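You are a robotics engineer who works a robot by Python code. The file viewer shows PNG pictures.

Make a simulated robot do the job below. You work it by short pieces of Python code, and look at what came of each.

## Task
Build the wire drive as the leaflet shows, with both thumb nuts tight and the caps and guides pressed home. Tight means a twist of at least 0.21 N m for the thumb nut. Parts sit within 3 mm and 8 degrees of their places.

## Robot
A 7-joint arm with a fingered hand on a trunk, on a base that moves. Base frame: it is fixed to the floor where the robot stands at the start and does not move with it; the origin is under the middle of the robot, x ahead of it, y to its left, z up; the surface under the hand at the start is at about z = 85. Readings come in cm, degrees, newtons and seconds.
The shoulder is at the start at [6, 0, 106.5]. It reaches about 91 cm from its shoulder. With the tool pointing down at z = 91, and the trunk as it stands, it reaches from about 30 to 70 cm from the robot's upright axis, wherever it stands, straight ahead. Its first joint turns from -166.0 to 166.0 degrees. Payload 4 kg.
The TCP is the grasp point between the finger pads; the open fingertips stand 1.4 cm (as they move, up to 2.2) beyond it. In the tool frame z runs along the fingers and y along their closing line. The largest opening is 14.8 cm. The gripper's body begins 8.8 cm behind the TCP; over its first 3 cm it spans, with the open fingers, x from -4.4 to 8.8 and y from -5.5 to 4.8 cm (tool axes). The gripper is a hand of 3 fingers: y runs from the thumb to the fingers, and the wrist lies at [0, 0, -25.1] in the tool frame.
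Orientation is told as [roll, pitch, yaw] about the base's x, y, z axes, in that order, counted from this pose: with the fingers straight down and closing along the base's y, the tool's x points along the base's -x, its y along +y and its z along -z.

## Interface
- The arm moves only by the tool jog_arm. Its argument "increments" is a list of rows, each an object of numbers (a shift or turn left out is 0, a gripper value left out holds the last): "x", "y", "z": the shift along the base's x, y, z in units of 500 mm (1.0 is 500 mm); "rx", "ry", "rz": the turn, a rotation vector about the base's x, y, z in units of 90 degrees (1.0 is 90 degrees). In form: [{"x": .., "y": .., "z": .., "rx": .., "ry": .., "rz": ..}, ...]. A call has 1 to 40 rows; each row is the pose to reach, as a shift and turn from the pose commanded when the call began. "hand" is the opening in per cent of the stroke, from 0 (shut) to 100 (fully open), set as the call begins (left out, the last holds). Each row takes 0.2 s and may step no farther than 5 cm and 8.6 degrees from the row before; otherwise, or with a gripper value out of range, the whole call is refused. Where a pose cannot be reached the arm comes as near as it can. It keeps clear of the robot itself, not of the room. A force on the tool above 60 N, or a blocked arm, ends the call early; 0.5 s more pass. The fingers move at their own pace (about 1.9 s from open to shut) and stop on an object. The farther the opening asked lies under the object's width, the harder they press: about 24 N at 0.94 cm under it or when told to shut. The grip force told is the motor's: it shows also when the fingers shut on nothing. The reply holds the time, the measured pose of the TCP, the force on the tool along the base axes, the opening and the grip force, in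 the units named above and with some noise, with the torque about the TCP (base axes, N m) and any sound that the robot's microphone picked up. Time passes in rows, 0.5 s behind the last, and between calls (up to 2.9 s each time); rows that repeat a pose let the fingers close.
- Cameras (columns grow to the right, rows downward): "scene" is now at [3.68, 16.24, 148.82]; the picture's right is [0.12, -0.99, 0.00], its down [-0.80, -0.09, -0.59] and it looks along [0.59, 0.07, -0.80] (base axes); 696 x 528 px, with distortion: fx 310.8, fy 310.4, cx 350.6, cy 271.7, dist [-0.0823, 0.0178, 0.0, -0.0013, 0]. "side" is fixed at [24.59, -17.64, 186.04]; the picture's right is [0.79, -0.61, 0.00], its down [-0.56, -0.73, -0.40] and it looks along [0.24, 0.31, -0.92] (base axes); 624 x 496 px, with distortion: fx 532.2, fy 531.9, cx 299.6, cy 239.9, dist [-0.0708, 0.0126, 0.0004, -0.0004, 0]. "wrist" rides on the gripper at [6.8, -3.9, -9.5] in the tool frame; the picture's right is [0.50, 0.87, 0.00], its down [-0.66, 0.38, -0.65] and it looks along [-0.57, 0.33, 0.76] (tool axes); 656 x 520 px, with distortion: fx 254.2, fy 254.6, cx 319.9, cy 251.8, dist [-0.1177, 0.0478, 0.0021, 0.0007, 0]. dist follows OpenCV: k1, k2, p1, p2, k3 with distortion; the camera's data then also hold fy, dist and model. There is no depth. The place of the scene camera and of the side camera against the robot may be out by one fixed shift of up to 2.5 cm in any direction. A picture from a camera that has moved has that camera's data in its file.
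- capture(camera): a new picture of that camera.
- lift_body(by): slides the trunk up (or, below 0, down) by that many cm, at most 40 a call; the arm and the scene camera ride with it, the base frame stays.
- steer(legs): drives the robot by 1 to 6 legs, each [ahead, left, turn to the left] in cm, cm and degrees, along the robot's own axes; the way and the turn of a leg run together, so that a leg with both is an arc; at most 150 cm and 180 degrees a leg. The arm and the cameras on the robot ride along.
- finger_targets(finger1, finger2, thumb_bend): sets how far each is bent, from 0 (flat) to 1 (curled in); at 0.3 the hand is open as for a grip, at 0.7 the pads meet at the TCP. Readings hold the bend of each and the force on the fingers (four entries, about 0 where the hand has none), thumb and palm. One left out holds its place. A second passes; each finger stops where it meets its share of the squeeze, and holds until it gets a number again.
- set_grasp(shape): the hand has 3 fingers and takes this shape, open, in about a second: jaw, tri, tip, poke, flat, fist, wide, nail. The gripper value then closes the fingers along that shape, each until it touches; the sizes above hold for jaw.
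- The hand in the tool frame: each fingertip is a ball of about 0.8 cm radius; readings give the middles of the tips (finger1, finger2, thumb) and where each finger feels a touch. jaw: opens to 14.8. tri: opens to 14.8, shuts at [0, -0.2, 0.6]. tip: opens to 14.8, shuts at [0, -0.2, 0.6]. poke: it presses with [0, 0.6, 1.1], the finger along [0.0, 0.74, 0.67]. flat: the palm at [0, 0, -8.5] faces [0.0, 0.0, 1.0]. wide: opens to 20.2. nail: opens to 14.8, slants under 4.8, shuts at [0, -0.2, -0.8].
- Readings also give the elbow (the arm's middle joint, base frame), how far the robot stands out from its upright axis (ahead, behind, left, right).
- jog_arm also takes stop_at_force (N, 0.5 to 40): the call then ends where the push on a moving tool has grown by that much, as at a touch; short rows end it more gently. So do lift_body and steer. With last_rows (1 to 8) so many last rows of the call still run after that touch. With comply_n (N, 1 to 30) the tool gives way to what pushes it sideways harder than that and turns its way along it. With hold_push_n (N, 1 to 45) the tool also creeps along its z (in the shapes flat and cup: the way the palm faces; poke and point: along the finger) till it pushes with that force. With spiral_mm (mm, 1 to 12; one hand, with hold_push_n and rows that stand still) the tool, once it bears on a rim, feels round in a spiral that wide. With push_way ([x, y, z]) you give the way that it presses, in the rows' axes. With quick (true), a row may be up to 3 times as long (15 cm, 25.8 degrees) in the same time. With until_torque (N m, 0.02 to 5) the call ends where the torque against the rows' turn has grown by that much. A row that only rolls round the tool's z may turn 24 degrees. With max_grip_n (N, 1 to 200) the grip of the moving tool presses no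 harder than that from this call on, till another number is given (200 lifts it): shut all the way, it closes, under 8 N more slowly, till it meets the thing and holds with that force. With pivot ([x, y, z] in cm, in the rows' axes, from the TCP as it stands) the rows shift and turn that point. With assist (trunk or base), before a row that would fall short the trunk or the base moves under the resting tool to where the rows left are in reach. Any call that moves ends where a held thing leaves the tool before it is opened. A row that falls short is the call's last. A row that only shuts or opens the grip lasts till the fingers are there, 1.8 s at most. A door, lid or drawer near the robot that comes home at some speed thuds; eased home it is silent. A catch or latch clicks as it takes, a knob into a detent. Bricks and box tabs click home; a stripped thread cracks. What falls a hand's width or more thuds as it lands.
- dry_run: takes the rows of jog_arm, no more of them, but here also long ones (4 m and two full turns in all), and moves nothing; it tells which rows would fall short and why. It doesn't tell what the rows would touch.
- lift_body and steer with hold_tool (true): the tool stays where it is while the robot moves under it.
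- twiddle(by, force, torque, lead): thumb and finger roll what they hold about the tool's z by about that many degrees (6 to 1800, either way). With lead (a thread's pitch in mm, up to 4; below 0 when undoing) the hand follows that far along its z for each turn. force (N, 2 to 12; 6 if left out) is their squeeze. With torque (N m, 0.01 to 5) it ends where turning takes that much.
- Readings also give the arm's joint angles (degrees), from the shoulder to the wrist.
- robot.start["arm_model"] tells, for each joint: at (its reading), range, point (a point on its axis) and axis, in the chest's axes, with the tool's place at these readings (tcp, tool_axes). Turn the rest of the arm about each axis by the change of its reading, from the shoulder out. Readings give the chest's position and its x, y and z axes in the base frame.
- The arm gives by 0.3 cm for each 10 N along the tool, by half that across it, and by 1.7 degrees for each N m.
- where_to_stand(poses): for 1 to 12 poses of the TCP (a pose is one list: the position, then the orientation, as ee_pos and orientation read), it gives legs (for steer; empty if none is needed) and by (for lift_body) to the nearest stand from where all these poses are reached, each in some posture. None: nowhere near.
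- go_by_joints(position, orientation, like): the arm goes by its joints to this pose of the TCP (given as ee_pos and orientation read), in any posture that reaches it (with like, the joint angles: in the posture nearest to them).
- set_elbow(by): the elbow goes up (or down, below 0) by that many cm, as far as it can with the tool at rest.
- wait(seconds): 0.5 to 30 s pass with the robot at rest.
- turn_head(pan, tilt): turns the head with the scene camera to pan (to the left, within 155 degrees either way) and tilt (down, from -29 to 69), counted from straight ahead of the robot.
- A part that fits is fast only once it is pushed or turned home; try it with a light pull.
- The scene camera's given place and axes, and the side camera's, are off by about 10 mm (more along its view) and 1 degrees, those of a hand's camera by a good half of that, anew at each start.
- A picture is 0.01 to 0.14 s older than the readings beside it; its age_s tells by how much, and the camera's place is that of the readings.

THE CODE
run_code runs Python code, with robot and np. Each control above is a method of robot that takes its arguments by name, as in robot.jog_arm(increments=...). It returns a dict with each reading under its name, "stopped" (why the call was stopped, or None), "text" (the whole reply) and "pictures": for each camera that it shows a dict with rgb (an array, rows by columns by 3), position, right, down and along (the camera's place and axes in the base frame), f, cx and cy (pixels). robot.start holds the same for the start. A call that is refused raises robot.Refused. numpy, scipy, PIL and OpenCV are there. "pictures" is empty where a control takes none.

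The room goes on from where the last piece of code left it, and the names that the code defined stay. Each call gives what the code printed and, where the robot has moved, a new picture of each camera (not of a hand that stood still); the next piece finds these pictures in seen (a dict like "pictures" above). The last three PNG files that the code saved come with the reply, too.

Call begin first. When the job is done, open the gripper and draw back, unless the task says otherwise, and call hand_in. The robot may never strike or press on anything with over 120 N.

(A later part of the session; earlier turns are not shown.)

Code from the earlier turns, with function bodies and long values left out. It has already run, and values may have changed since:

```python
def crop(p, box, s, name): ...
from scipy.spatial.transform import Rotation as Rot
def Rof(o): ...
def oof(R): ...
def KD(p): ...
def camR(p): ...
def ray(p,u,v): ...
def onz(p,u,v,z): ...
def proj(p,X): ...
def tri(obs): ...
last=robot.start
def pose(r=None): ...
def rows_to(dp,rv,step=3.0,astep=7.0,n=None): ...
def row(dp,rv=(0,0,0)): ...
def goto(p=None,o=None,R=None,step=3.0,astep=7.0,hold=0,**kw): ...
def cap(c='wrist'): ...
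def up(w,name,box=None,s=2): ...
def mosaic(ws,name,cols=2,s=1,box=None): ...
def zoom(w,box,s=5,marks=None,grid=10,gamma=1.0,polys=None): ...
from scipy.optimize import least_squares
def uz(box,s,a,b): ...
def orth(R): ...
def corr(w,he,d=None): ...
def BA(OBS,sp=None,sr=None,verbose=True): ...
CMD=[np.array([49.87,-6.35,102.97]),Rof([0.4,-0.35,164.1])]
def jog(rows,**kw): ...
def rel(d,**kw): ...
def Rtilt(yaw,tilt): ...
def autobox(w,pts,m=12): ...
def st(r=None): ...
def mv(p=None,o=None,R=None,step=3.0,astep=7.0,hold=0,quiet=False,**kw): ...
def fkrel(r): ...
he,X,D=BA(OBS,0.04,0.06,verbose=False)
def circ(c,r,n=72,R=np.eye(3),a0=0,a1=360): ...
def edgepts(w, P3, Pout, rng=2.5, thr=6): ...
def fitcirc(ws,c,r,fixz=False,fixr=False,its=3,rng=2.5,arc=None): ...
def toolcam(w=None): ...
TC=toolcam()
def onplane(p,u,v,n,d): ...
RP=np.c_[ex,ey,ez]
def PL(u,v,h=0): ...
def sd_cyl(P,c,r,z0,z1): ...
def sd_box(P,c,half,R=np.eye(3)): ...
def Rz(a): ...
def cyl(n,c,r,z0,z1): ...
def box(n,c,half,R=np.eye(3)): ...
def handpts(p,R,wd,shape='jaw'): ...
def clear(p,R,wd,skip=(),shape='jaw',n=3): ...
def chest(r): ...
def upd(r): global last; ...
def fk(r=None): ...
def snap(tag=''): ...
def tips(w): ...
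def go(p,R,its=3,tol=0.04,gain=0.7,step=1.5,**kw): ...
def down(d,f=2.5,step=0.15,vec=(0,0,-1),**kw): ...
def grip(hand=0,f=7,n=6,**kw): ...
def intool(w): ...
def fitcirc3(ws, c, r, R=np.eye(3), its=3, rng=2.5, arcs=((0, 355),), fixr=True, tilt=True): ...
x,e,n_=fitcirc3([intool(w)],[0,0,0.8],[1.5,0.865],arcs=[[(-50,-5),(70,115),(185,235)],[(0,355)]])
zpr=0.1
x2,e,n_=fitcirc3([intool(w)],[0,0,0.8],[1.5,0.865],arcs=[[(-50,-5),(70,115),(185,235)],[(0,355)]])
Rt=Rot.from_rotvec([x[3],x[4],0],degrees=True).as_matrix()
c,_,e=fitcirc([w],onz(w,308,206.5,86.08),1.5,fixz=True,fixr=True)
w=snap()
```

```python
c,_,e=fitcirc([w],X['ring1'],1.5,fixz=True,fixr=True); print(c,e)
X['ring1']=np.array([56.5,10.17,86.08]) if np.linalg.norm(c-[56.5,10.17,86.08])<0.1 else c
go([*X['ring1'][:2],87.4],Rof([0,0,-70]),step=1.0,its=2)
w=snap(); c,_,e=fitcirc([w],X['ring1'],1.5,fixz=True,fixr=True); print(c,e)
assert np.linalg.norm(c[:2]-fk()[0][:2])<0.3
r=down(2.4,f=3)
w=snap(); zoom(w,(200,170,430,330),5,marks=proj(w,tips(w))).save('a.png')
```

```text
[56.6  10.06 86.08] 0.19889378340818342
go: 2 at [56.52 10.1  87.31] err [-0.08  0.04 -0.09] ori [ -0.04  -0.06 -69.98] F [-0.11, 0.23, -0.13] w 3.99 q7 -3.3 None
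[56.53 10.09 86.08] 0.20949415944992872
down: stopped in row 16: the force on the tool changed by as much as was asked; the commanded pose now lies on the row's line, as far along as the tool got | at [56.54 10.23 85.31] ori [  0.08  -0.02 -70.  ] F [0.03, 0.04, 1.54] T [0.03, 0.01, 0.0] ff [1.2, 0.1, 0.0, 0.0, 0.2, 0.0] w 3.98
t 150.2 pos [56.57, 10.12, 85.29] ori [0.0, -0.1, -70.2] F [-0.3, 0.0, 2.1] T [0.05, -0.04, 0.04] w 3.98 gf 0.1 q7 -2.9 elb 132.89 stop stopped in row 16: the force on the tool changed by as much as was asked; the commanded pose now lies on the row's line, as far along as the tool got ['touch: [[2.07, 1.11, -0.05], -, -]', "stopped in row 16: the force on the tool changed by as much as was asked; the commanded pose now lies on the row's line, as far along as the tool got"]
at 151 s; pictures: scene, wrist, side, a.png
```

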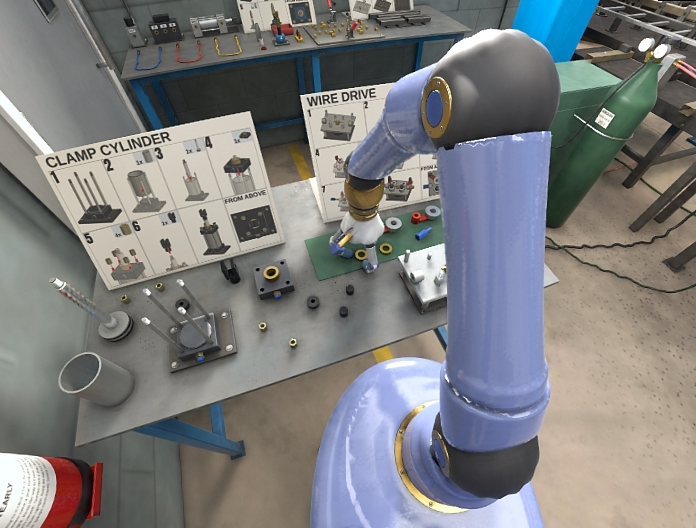

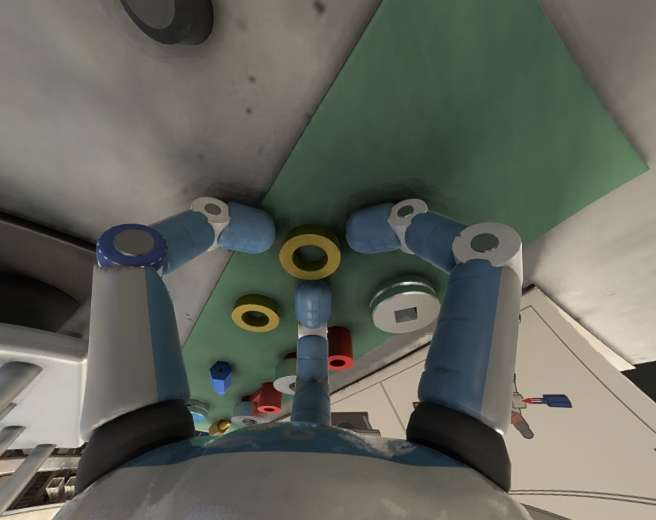

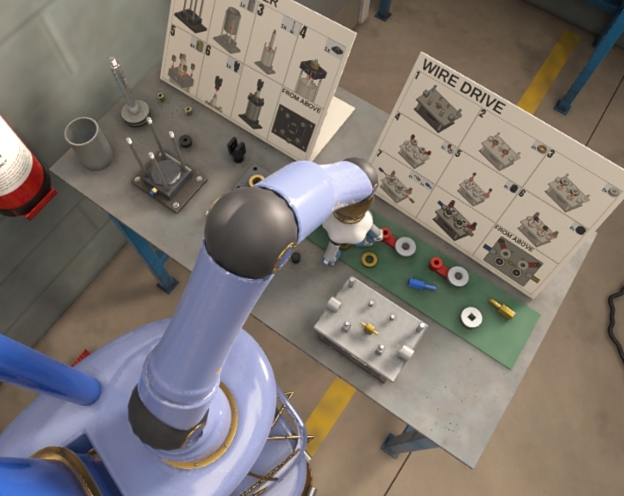

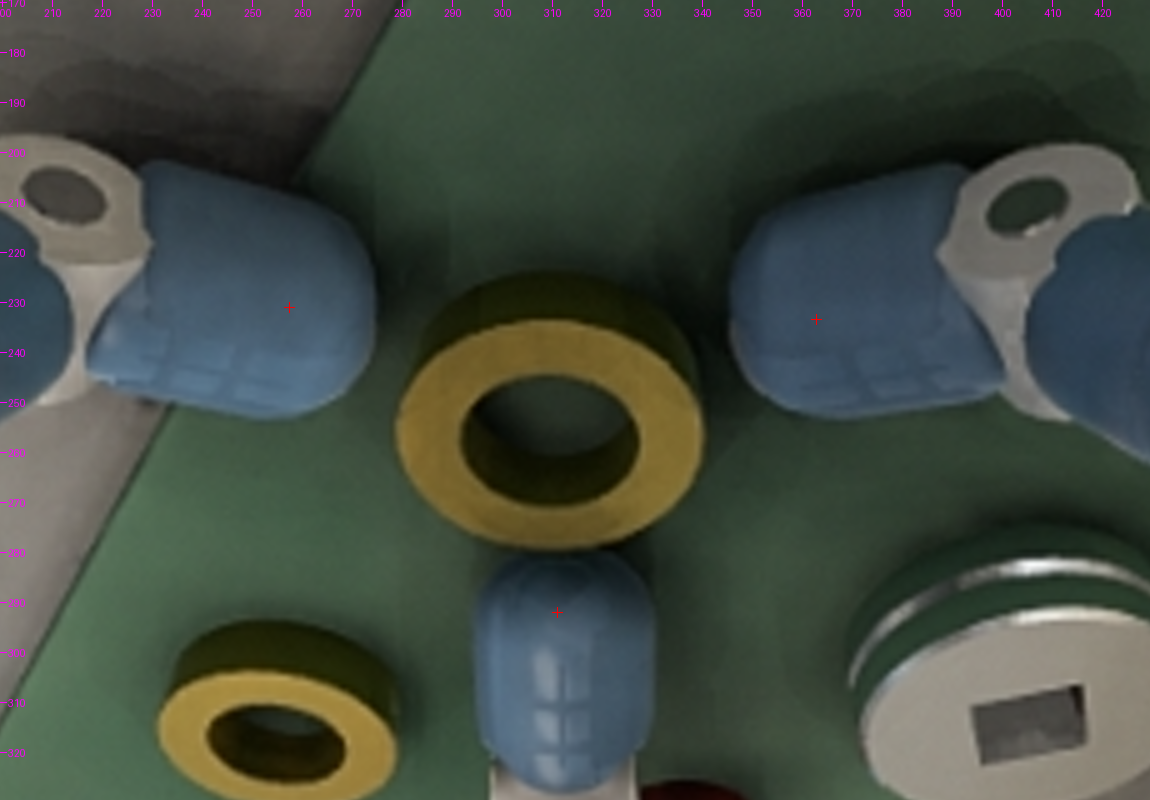

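```python
c0=CMD[0].copy(); R0_=CMD[1].copy(); z0=fk()[0][2]
r=grip(0,5,hold_push_n=3)
print(fk()[0])
CMD[0]=c0+[0,0,fk()[0][2]-z0]; CMD[1]=R0_
rel([0,0,2.4],step=0.6)
w=snap(); st(); print(last['finger forces'],last['fingertips'])
zpr=10
ARC=[[(-50,-5),(70,115),(185,235)],[(0,355)]]
x,e,n_=fitcirc3([intool(w)],[0,0,-0.78],[1.5,0.865],arcs=ARC); print(x,e,n_)
Rt=Rot.from_rotvec([x[3],x[4],0],degrees=True).as_matrix()
zoom(w,(230,190,400,320),6,polys=[proj(TC,circ(x[:3],r_,R=Rt)) for r_ in (1.5,.865)]).save('a.png')
```

```text
t 153.0 pos [56.6, 10.15, 85.24] ori [0.0, -0.2, -70.2] F [0.7, -0.6, 3.9] T [-0.05, 0.01, 0.05] w 2.59 gf 5.0 q7 -2.8 elb 132.89 stop None ['mean force: [-0.04, -0.36, 2.77]', 'touch: [[1.22, 0.74, -0.68], [-1.29, 0.62, -0.63], [0.02, -1.67, -0.61]]']
ff [4.7, 5.7, 0.0, 0.1, 5.0, 0.0] tips [[1.7, 0.98, -0.81], [-1.72, 1.02, -0.71], [-0.03, -2.09, -0.8]] bend [0.69, 0.69, 0.56]
[56.51 10.21 85.23]
t 154.4 pos [56.47, 10.26, 87.45] ori [0.1, -0.2, -70.2] F [0.2, -0.1, 0.2] T [0.0, -0.01, 0.03] w 2.56 gf 4.7 q7 -3.1 elb 133.82 stop None ['touch: [[1.24, 0.68, -0.76], [-1.2, 0.64, -0.76], [-0.02, -1.5, -0.81]]']
t 154.9 pos [56.46, 10.27, 87.43] ori [0.0, -0.2, -70.2] F [0.1, 0.3, -0.7] T [0.0, 0.0, 0.0] w 2.56 gf 4.9 q7 -3.1 elb 133.82 stop None ['mean force: [-0.06, -0.11, -0.03]', 'touch: [[1.28, 0.74, -0.81], [-1.21, 0.62, -0.74], [0.01, -1.52, -0.77]]']
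[4.0, 4.1, 0.0, 0.0, 3.5, 0.0] [[1.7, 0.98, -0.81], [-1.82, 1.0, -0.8], [-0.03, -2.09, -0.8]]
[ 0.07 -0.13 -1.01 -0.18  0.78] 0.10579454113230488 102
at 155 s; pictures: scene, wrist, side, a.png
```

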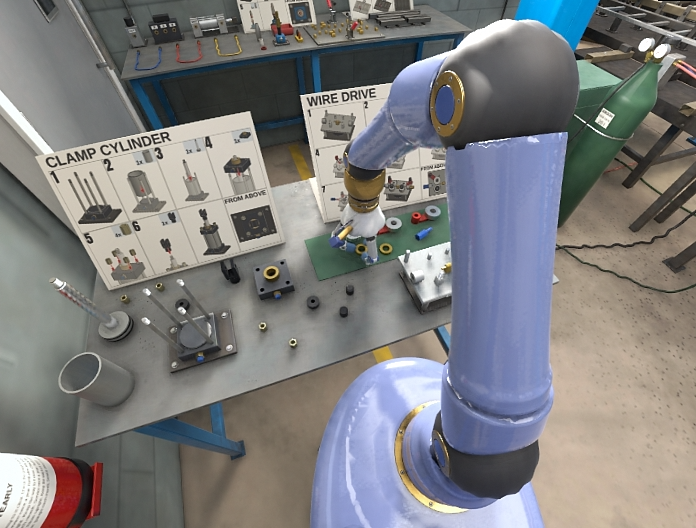

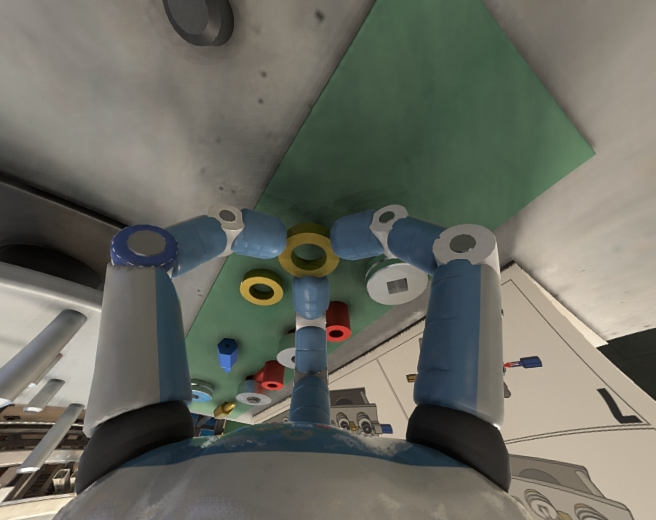

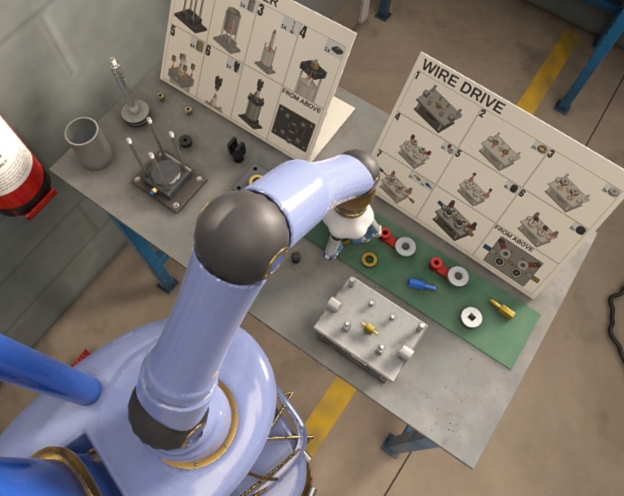

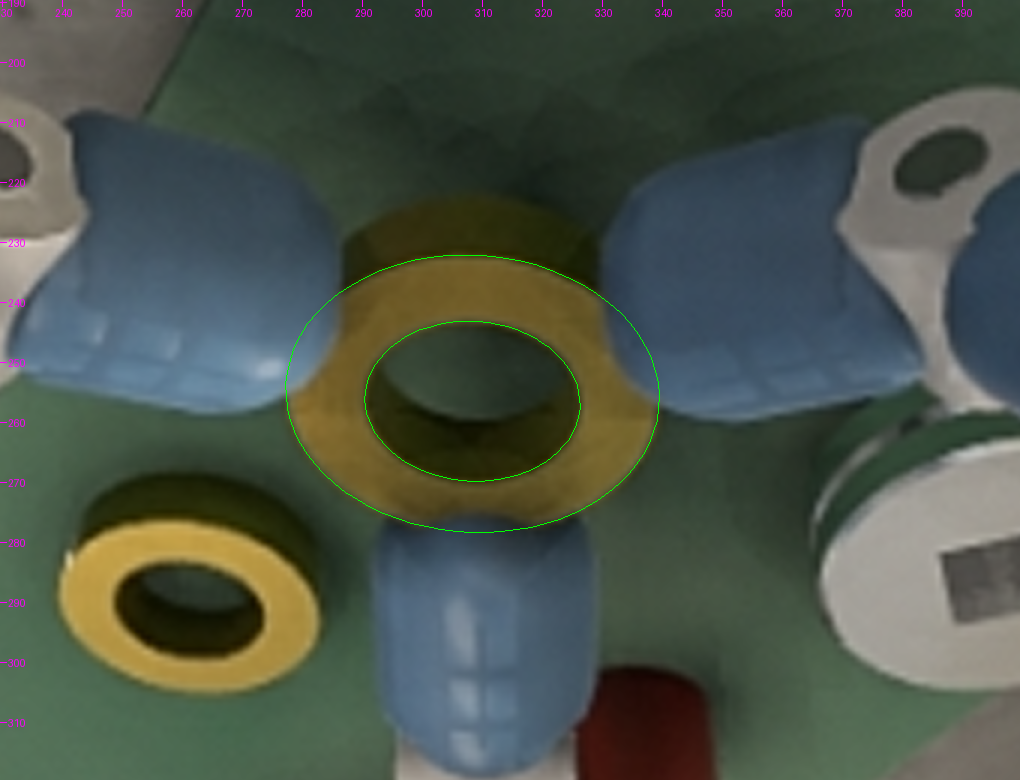

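```python
def wire(w):
    pl=[]
    sq=lambda c,a,h:[c+RP@np.array([sx*a,sy*a,h]) for sx,sy in [(1,1),(1,-1),(-1,-1),(-1,1),(1,1)]]
    for s in (1,-1):
        pl+= [proj(w,circ(PL(0,3.5*s,3.75),.33)),proj(w,sq(PL(0,3.5*s),.55,0)),proj(w,sq(PL(0,3.5*s),.55,2.1)),proj(w,circ(PL(7.27,7.2*s,3.44),.4)),proj(w,circ(PL(7.27,7.2*s,0),.48)),proj(w,circ(PL(6.22,2.2*s,1.62),.27)),proj(w,circ(PL(6.22,2.2*s,0),.34))]
    cs=[PL(-2.92,8.22),PL(-2.92,-8.22),PL(9,-8.22),PL(9,8.22),PL(-2.92,8.22)]
    for a,b in zip(cs,cs[1:]):
        L=np.linspace(a,b,30); ok=((L-w['position'])@w['along']>0.55*np.linalg.norm(L-w['position'],axis=1))
        if ok.sum()>1: pl.append(proj(w,L[ok]))
    return pl
off=np.array([0.0,-0.09,0]); Rp=Rof([0,0,-11])
rel([0,0,11],step=1.5)
tgt=PL(0,3.5)-Rp@off
mv([*tgt[:2],98.5],R=Rp,step=2)
go([*tgt[:2],95.5],Rp,step=0.8)
w=snap('ring1 over shL'); print(last['finger forces'])
x,e,n_=fitcirc3([intool(w)],[0,0,-0.92],[1.5,0.865],arcs=ARC); print(x,e,n_)
zoom(w,(150,120,470,360),4,polys=wire(w)).save('a.png'); zoom(w,(260,180,360,290),9).save('b.png')
```

```text
t 157.0 pos [56.32, 10.34, 98.7] ori [0.0, -0.2, -70.2] F [0.2, -0.9, -0.4] T [-0.02, 0.02, -0.04] w 2.56 gf 5.0 q7 -4.3 elb 136.65 stop None ['touch: [[1.23, 0.74, -0.81], [-1.15, 0.63, -0.79], [-0.03, -1.5, -0.82]]']
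t 159.5 pos [44.4, -4.31, 98.45] ori [-0.2, 0.0, -11.1] F [-1.1, -0.3, -1.1] T [0.0, 0.03, -0.02] w 2.56 gf 5.0 q7 -86.8 elb 139.5 stop None ['touch: [[1.21, 0.69, -0.82], [-1.19, 0.63, -0.75], [-0.01, -1.58, -0.82]]']
go: 3 at [44.42 -4.35 95.5 ] err [ 0.01 -0.01  0.  ] ori [ -0.21  -0.01 -11.19] F [-0.44, 0.12, 0.33] w 2.59 q7 -86.5 None
[3.7, 4.3, 0.1, 0.1, 4.4, 0.0]
[ 0.03 -0.14 -0.97  0.31 -1.3 ] 0.17574213850083137 92
at 165 s; pictures: scene, wrist, side, a.png, b.png
```

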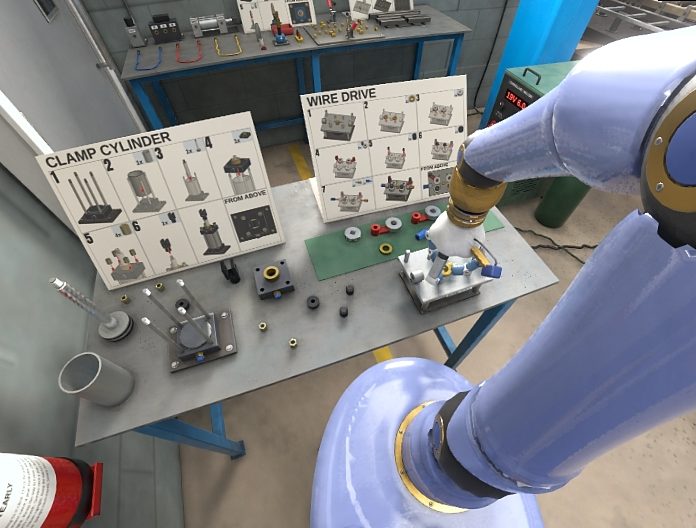

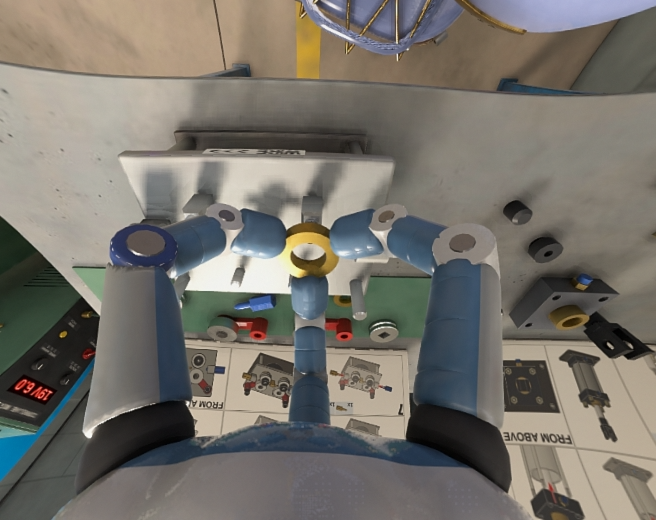

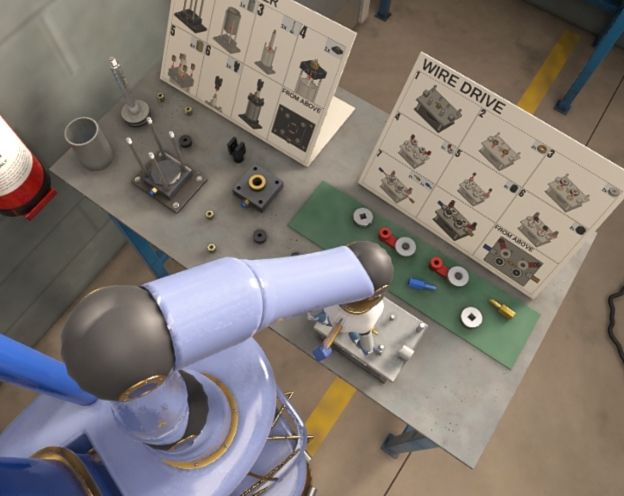

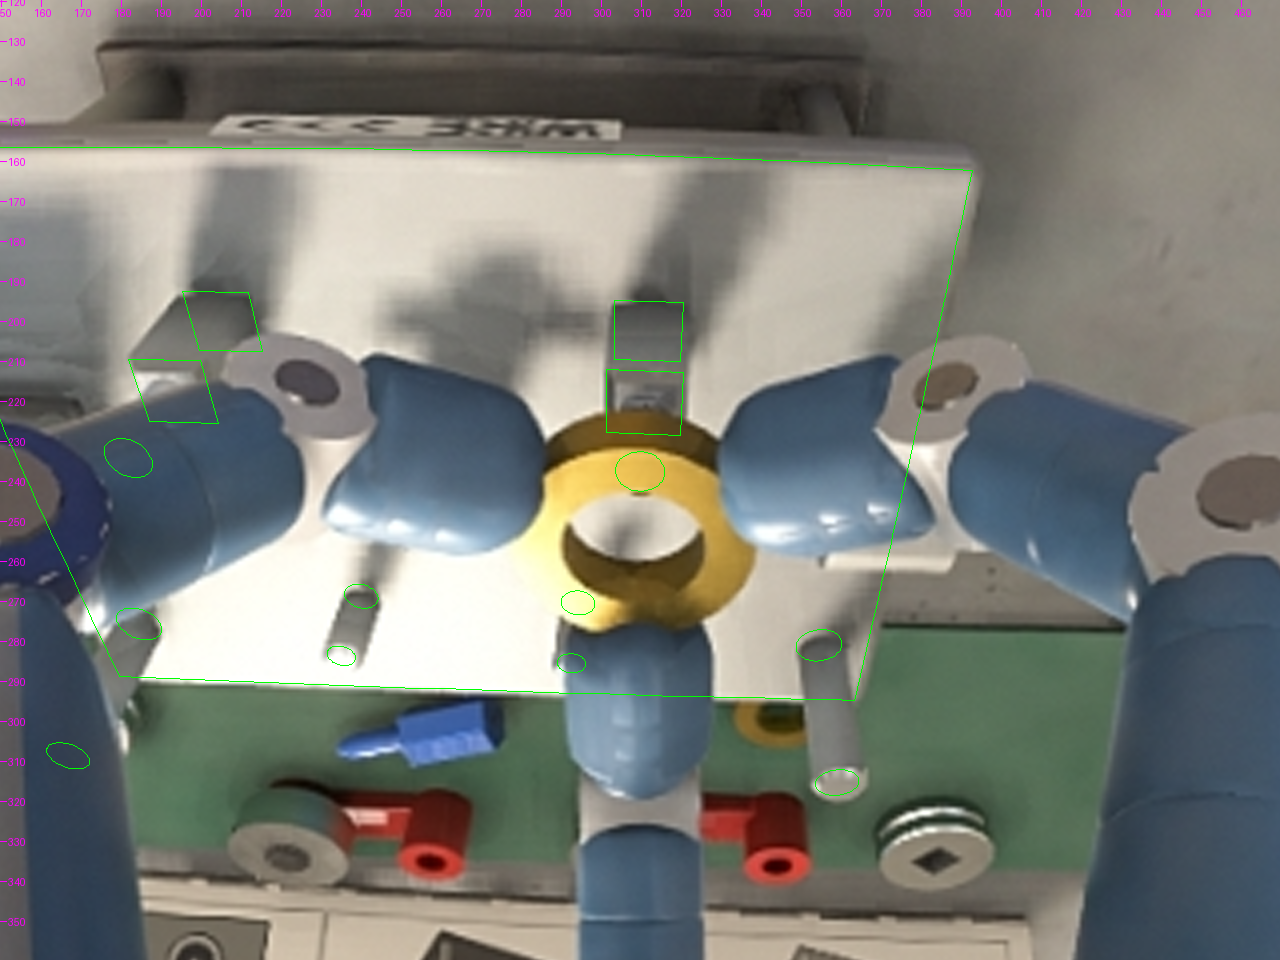

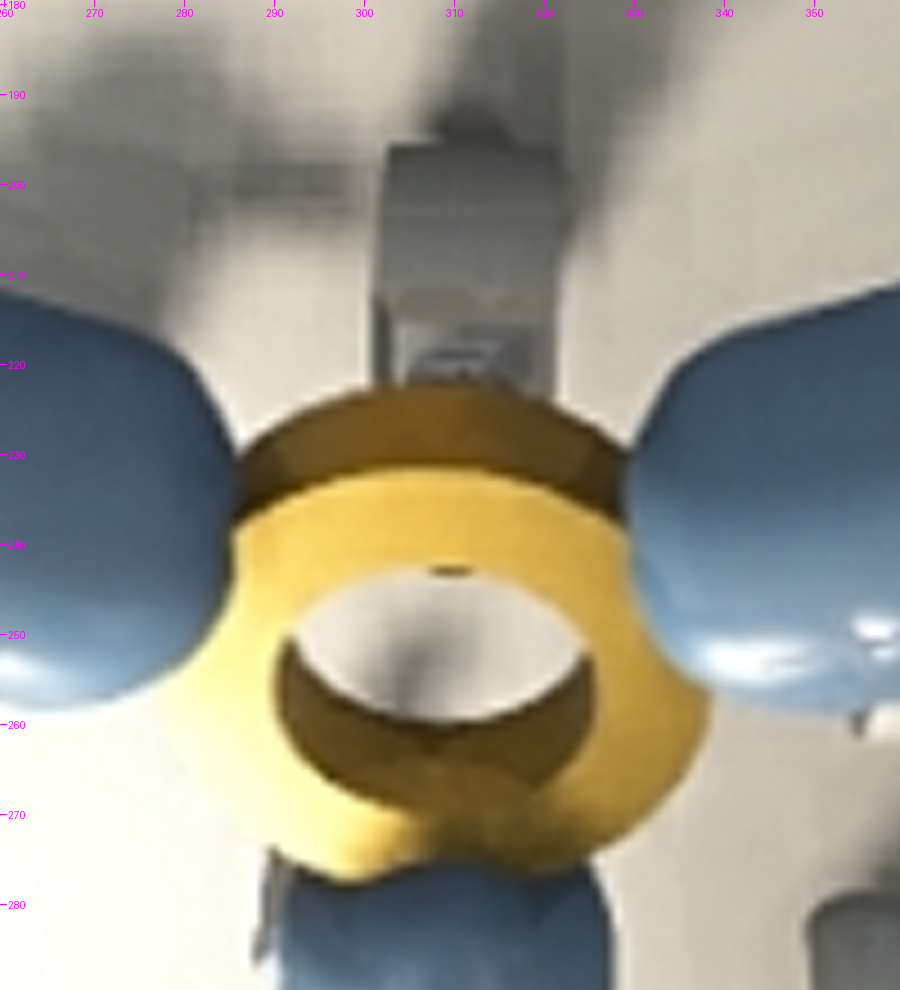

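```python
r=down(4.7,f=2.5,step=0.15)
w=snap()
zoom(w,(200,170,420,340),5,polys=wire(w)).save('a.png')
```

```text
down: stopped in row 31: the force on the tool changed by as much as was asked; the commanded pose now lies on the row's line, as far along as the tool got | at [44.43 -4.35 91.13] ori [  0.13  -0.2  -11.22] F [-0.15, -0.21, 0.58] T [0.0, -0.01, -0.02] ff [4.4, 4.3, 0.0, 0.1, 4.9, 0.1] w 2.62
t 171.8 pos [44.33, -4.27, 91.08] ori [0.0, -0.2, -11.1] F [-0.2, -0.5, 0.6] T [-0.04, -0.02, 0.0] w 2.62 gf 5.7 q7 -86.8 elb 139.14 stop stopped in row 31: the force on the tool changed by as much as was asked; the commanded pose now lies on the row's line, as far along as the tool got ['touch: [[1.21, 0.58, -0.94], [-1.21, 0.61, -0.94], [0.07, -1.72, -0.66]]', "stopped in row 31: the force on the tool changed by as much as was asked; the commanded pose now lies on the row's line, as far along as the tool got"]
at 173 s; pictures: scene, wrist, side, a.png
```

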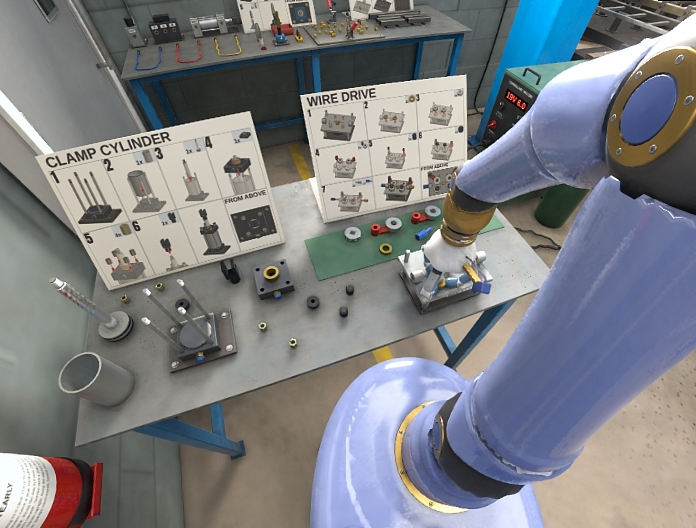

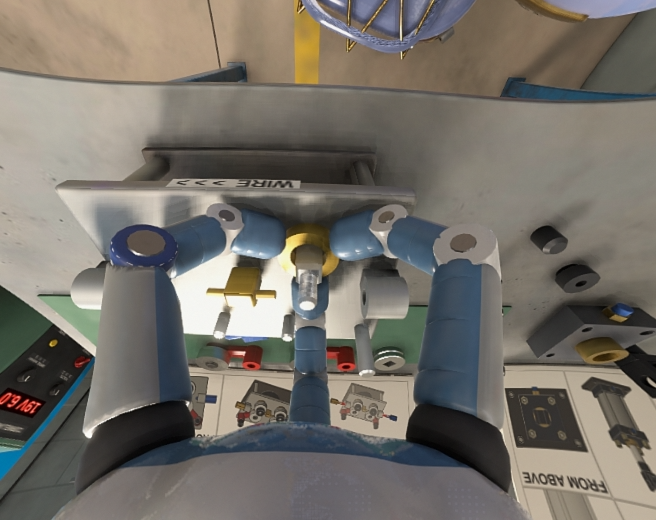

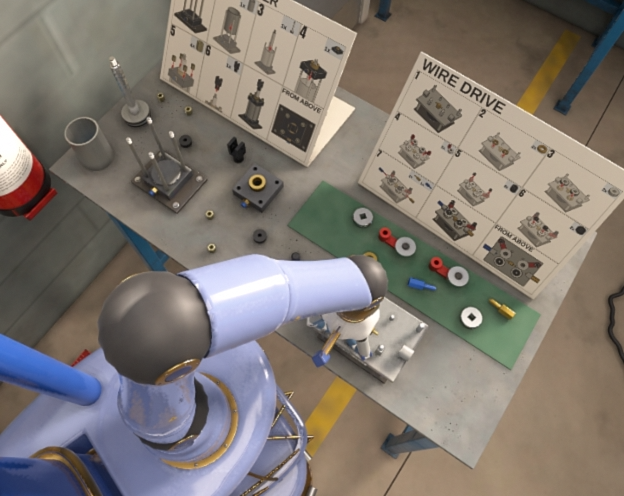

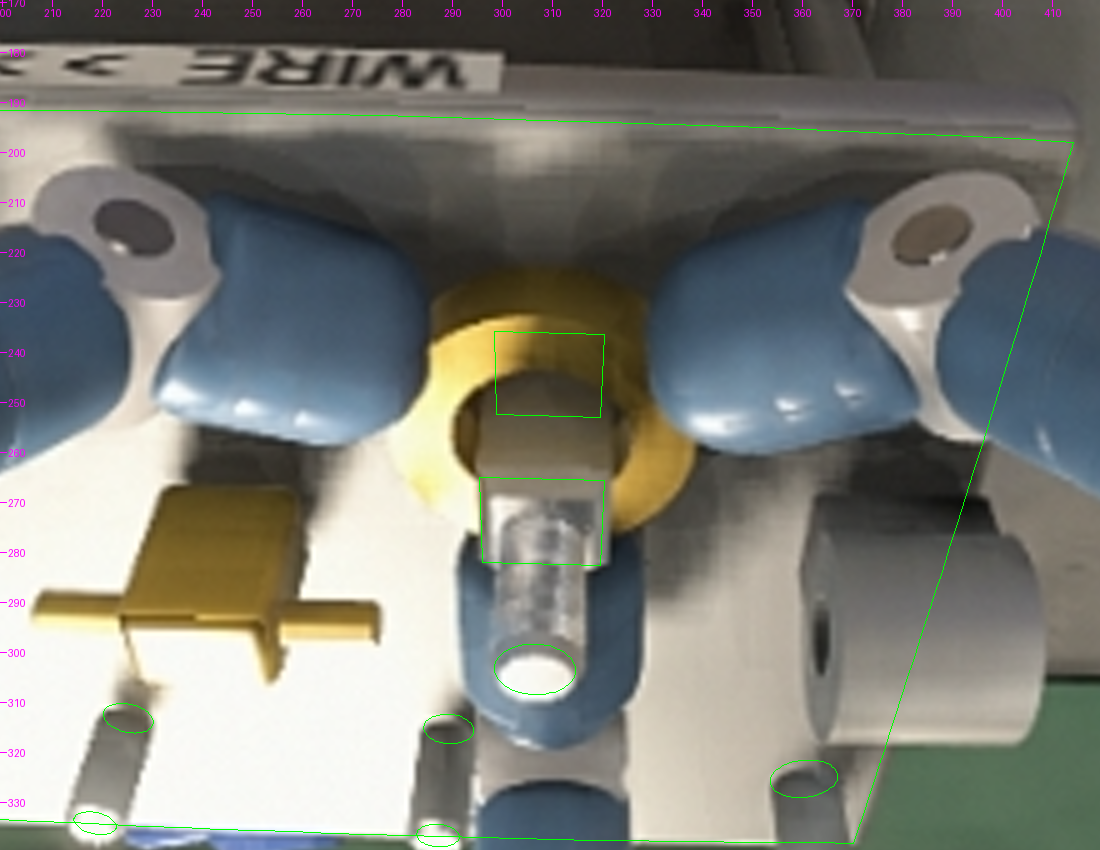

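```python
rel([0,0,0.05],quiet=True)
r=grip(24,5,n=3)
rel([0,0,7.5],step=1.0)
w=snap(); zoom(w,(200,130,420,300),4,polys=wire(w)).save('a.png')
cyl('ring1',PL(0,3.5),1.5,91,92)
Rg=Rof([0,0,21])
mv([*X['ring2'][:2],98.5],R=Rg,hand=26)
w=snap(); c,_,e=fitcirc([w],X['ring2'],1.5,fixz=True,fixr=True); print(c,e)
print(clear([*c[:2],85.3],Rg,3.85,['ring2'],'nail'),[clear([*c[:2],z],Rg,3.85,['ring2'],'nail',1) for z in (87,89,91,93,95)])
zoom(w,(200,100,420,300),3,polys=[proj(w,circ(c,1.5))]).save('b.png')
```

```text
t 175.0 pos [44.42, -4.21, 91.27] ori [0.0, -0.2, -11.1] F [-0.1, 0.7, 0.4] T [0.01, -0.02, -0.03] w 3.49 gf 0.0 q7 -86.9 elb 139.14 stop None ['mean force: [0.14, -0.02, -0.09]']
ff [0.0, 0.0, 0.0, 0.0, 0.1, 0.0] tips [[2.16, 1.27, -0.72], [-2.2, 1.29, -0.8], [0.03, -2.59, -0.8]] bend [0.65, 0.65, 0.53]
t 177.1 pos [44.59, -4.26, 98.72] ori [0.0, -0.2, -11.1] F [-0.1, -0.7, 0.7] T [-0.01, -0.02, -0.01] w 3.51 gf 0.1 q7 -87.1 elb 139.42 stop None []
t 179.2 pos [58.15, 4.09, 98.49] ori [0.0, 0.2, 20.7] F [0.1, 0.1, -0.9] T [0.0, -0.04, -0.03] w 3.7 gf 0.1 q7 -102.5 elb 136.09 stop None []
[58.13  4.08 86.17] 0.09825893098062805
[(1.08, 'hub1'), (1.1, 'roll1'), (1.28, 'plate')] [[(1.32, 'hub1')], [(1.54, 'plate')], [(2.07, 'plate')], [(3.08, 'postL')], [(3.66, 'postL')]]
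at 180 s; pictures: scene, wrist, side, a.png, b.png
```

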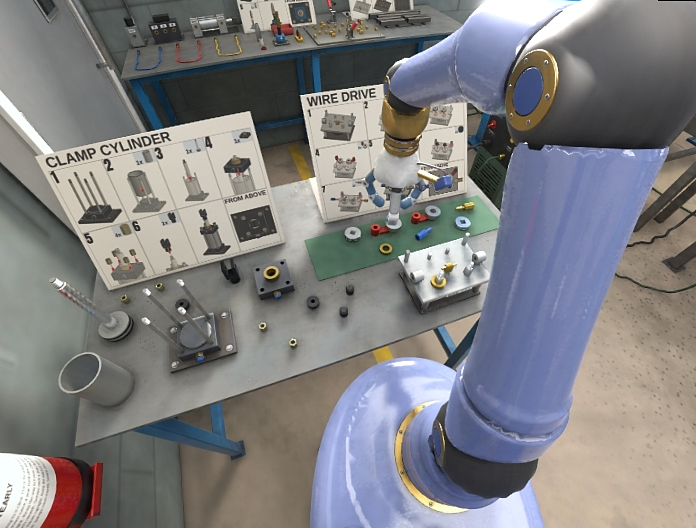

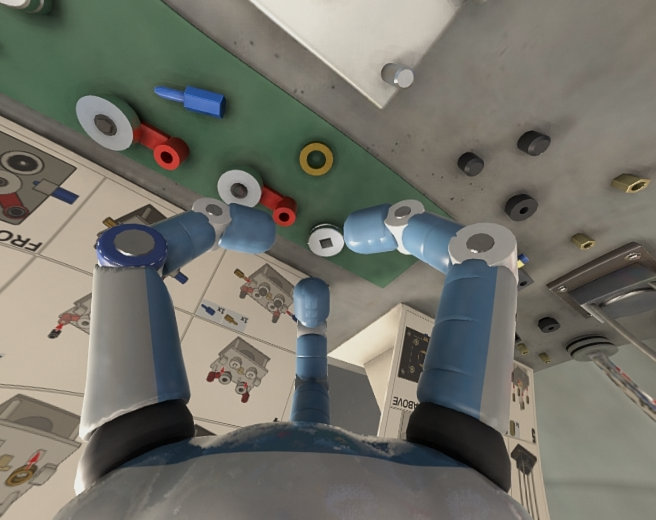

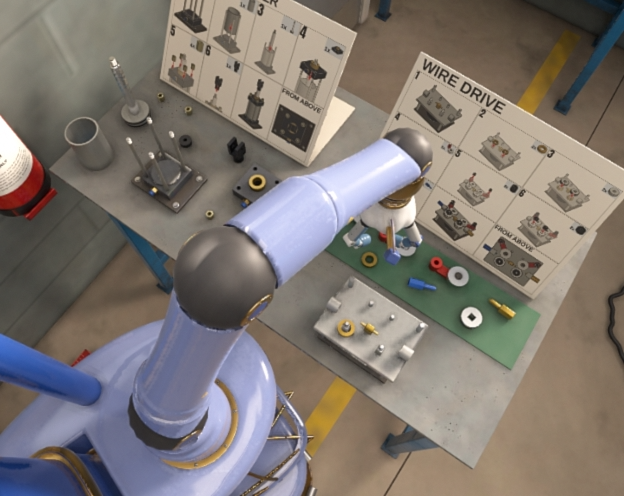

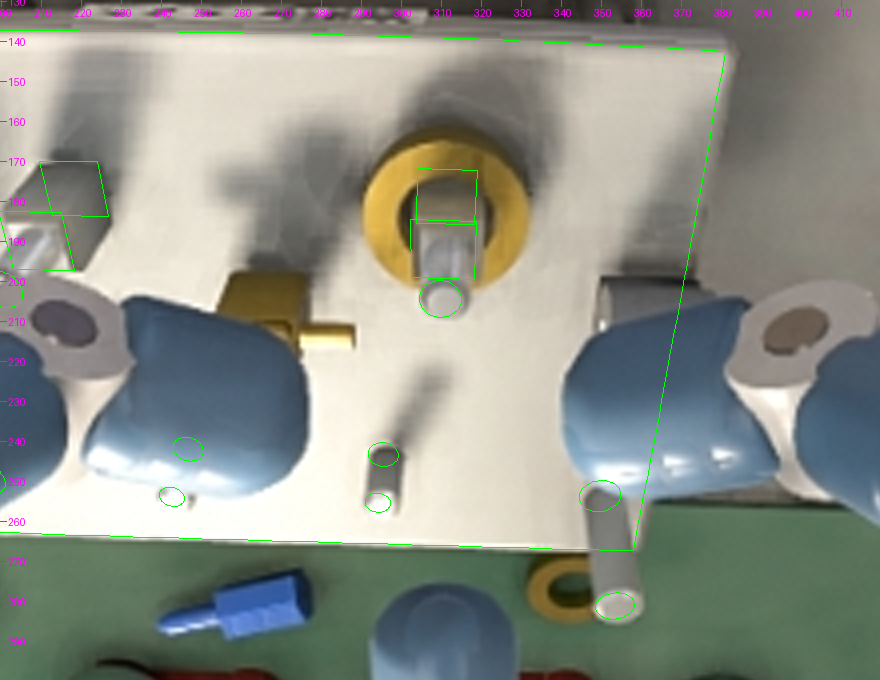

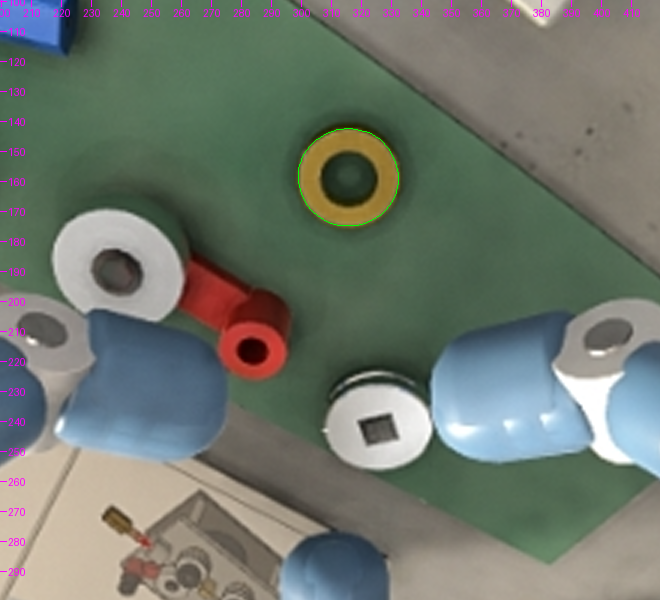

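```python
def pick_nail(f=5,push=3,lift=2.4):
    c0=CMD[0].copy(); R0_=CMD[1].copy(); z0=fk()[0][2]
    r=grip(0,f,hold_push_n=push)
    zg=fk()[0][2]
    CMD[0]=c0+[0,0,zg-z0]; CMD[1]=R0_
    rel([0,0,lift],step=0.6); return zg
go([*X['ring2'][:2],88.4],Rg,step=1.0,its=2)
w=snap(); c,_,e=fitcirc([w],X['ring2'],1.5,fixz=True,fixr=True); print(c,e)
assert np.linalg.norm(c[:2]-fk()[0][:2])<0.25 and 0.01<e<0.3
r=down(3.4,f=3)
assert fk()[0][2]<85.5
zg=pick_nail(); print(zg)
w=snap(); print(last['finger forces'])
x,e,n_=fitcirc3([intool(w)],[0,0,zg-86.15],[1.5,0.865],arcs=ARC); print(x,e,n_)
Rt=Rot.from_rotvec([x[3],x[4],0],degrees=True).as_matrix()
zoom(w,(230,190,400,320),5,polys=[proj(TC,circ(x[:3],r_,R=Rt)) for r_ in (1.5,.865)]).save('a.png')
```

```text
go: 2 at [58.15  4.07 88.41] err [-0.   -0.    0.01] ori [-0.02  0.07 20.75] F [0.13, 0.13, 0.21] w 3.7 q7 -100.5 None
[58.15  4.08 86.17] 0.09772444903041805
down: stopped in row 23: the force on the tool changed by as much as was asked; the commanded pose now lies on the row's line, as far along as the tool got | at [58.1   3.96 85.31] ori [-0.01  0.13 20.65] F [0.16, 0.21, 0.76] T [0.01, 0.03, 0.0] ff [0.2, 0.5, 0.0, 0.0, 0.0, 0.0] w 3.83
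t 190.4 pos [58.09, 4.0, 85.32] ori [0.0, 0.1, 20.7] F [0.4, -0.2, 0.4] T [0.03, 0.02, -0.02] w 3.76 gf 0.0 q7 -99.9 elb 132.2 stop stopped in row 23: the force on the tool changed by as much as was asked; the commanded pose now lies on the row's line, as far along as the tool got ['touch: [[1.96, 1.1, -0.08], -, -]', "stopped in row 23: the force on the tool changed by as much as was asked; the commanded pose now lies on the row's line, as far along as the tool got"]
t 192.7 pos [58.07, 4.04, 85.16] ori [0.0, 0.1, 20.7] F [-0.3, 0.2, 2.8] T [0.0, 0.02, 0.05] w 2.71 gf 4.7 q7 -99.8 elb 132.31 stop None ['mean force: [0.13, 0.39, 2.83]', 'touch: [[1.36, 0.78, -0.6], [-1.46, 0.73, -0.67], [0.12, -1.67, -0.56]]']
ff [5.2, 4.6, 0.0, 0.0, 4.2, 0.1] tips [[1.81, 0.93, -0.87], [-1.77, 0.99, -0.85], [-0.04, -2.15, -0.96]] bend [0.69, 0.69, 0.56]
t 194.2 pos [58.11, 4.13, 87.48] ori [0.0, 0.1, 20.7] F [-0.5, -0.5, -0.5] T [0.02, 0.01, 0.0] w 2.63 gf 4.8 q7 -100.2 elb 133.51 stop None ['touch: [[1.22, 0.74, -0.88], [-1.27, 0.65, -0.93], [0.12, -1.5, -0.75]]']
85.19751368627934
[3.8, 3.7, 0.0, 0.1, 3.3, 0.0]
[ 0.03 -0.07 -0.99 -0.92 -0.69] 0.10516668314750127 102
at 195 s; pictures: scene, wrist, side, a.png
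```

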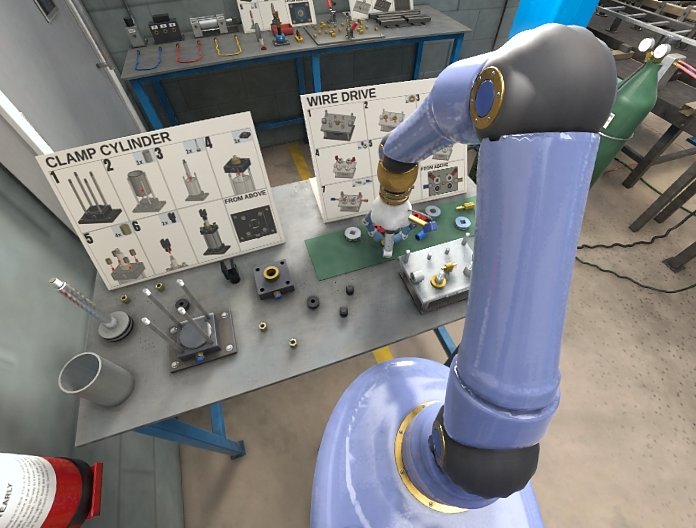

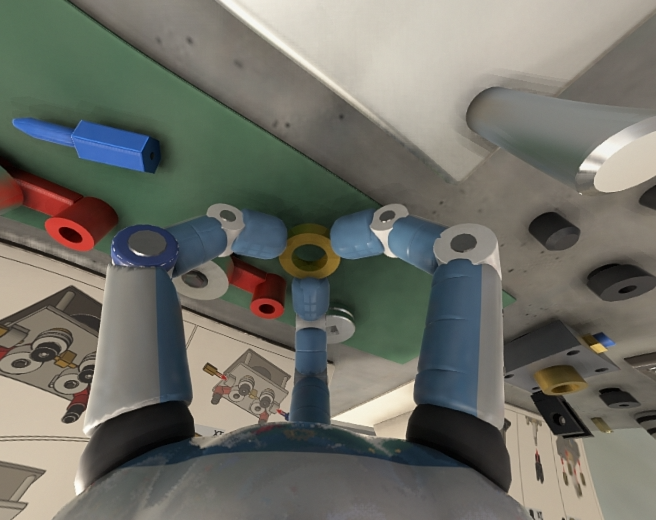

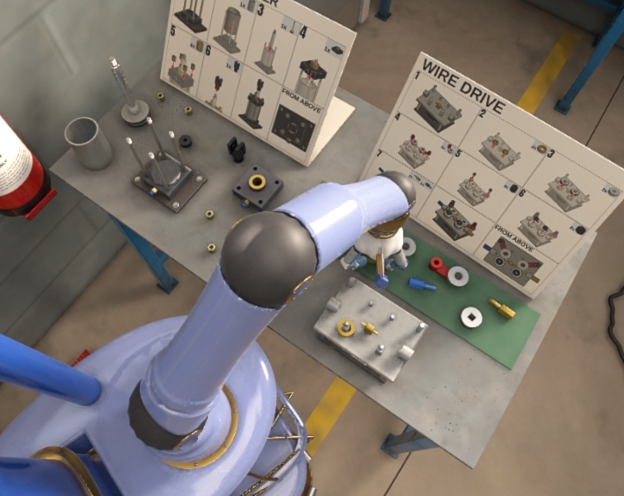

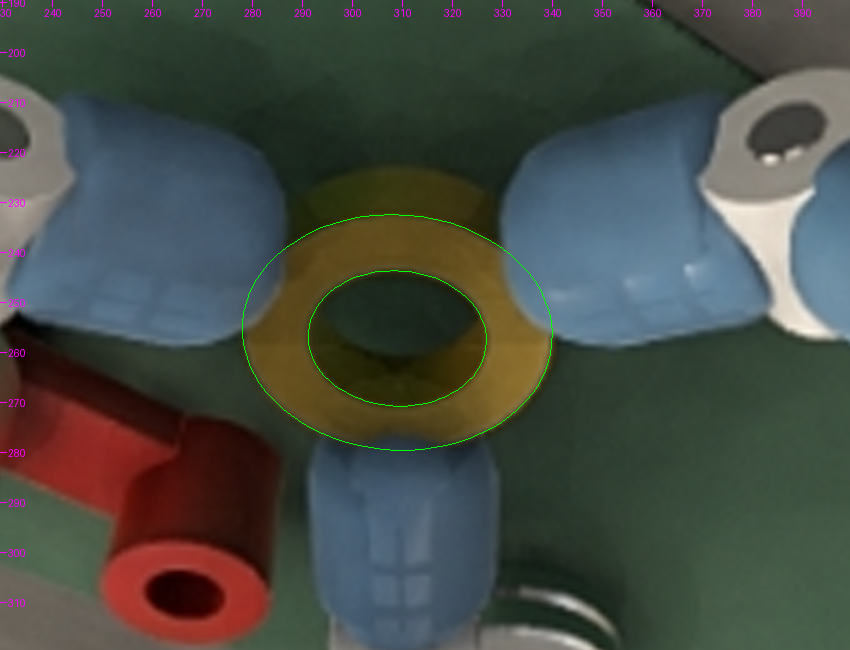

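```python
off=np.array([0.01,-0.06,0]); Rp=Rof([0,0,-16.5])
rel([0,0,11.5],step=1.5)
tgt=PL(0,-3.5)-Rp@off
mv([*tgt[:2],99],R=Rp,step=2)
go([*tgt[:2],95.5],Rp,step=0.8)
w=snap('ring2 over shR'); print(last['finger forces'])
x,e,n_=fitcirc3([intool(w)],[0,0,-0.95],[1.5,0.865],arcs=ARC); print(x,e,n_)
zoom(w,(200,150,430,330),4,polys=wire(w)).save('a.png')
assert np.linalg.norm(x[:2]-off[:2])<0.12 and np.abs(x[3:]).max()<4
r=down(4.7,f=2.5,step=0.15)
w=snap()
zoom(w,(200,170,420,340),4,polys=wire(w)).save('b.png')
```

```text
t 196.7 pos [58.09, 4.14, 99.05] ori [0.0, 0.1, 20.7] F [-0.1, 0.2, 0.6] T [0.01, -0.02, 0.0] w 2.63 gf 5.1 q7 -102.0 elb 136.54 stop None ['touch: [[1.19, 0.66, -0.95], [-1.27, 0.56, -0.87], [0.08, -1.5, -0.76]]']
t 199.1 pos [46.34, -11.0, 98.99] ori [0.2, -0.2, -16.5] F [0.2, -0.1, -0.4] T [0.02, 0.0, -0.03] w 2.63 gf 4.9 q7 -92.7 elb 138.92 stop None ['touch: [[1.15, 0.71, -0.82], [-1.28, 0.64, -0.81], [0.05, -1.55, -0.87]]']
go: 3 at [ 46.42 -11.08  95.46] err [-0.    0.   -0.04] ori [ -0.02  -0.   -16.41] F [0.03, -0.2, -0.52] w 2.65 q7 -92.6 None
[3.1, 4.0, 0.1, 0.1, 3.6, 0.1]
[ 0.08 -0.11 -1.03 -0.09 -0.57] 0.19195941108136616 95
down: stopped in row 32: the force on the tool changed by as much as was asked; the commanded pose now lies on the row's line, as far along as the tool got | at [ 46.4  -11.15  91.15] ori [  0.    -0.01 -16.43] F [-0.6, 0.11, 0.71] T [-0.03, -0.02, 0.01] ff [4.0, 4.2, 0.0, 0.1, 3.2, 0.0] w 2.64
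t 211.7 pos [46.44, -11.04, 91.15] ori [0.0, -0.2, -16.4] F [0.3, 0.1, 0.9] T [-0.02, 0.0, -0.02] w 2.64 gf 5.0 q7 -92.8 elb 137.74 stop stopped in row 32: the force on the tool changed by as much as was asked; the commanded pose now lies on the row's line, as far along as the tool got ['touch: [[1.29, 0.74, -0.78], [-1.43, 0.68, -0.74], [0.08, -1.6, -0.89]]', "stopped in row 32: the force on the tool changed by as much as was asked; the commanded pose now lies on the row's line, as far along as the tool got"]
at 213 s; pictures: scene, wrist, side, a.png, b.png
```

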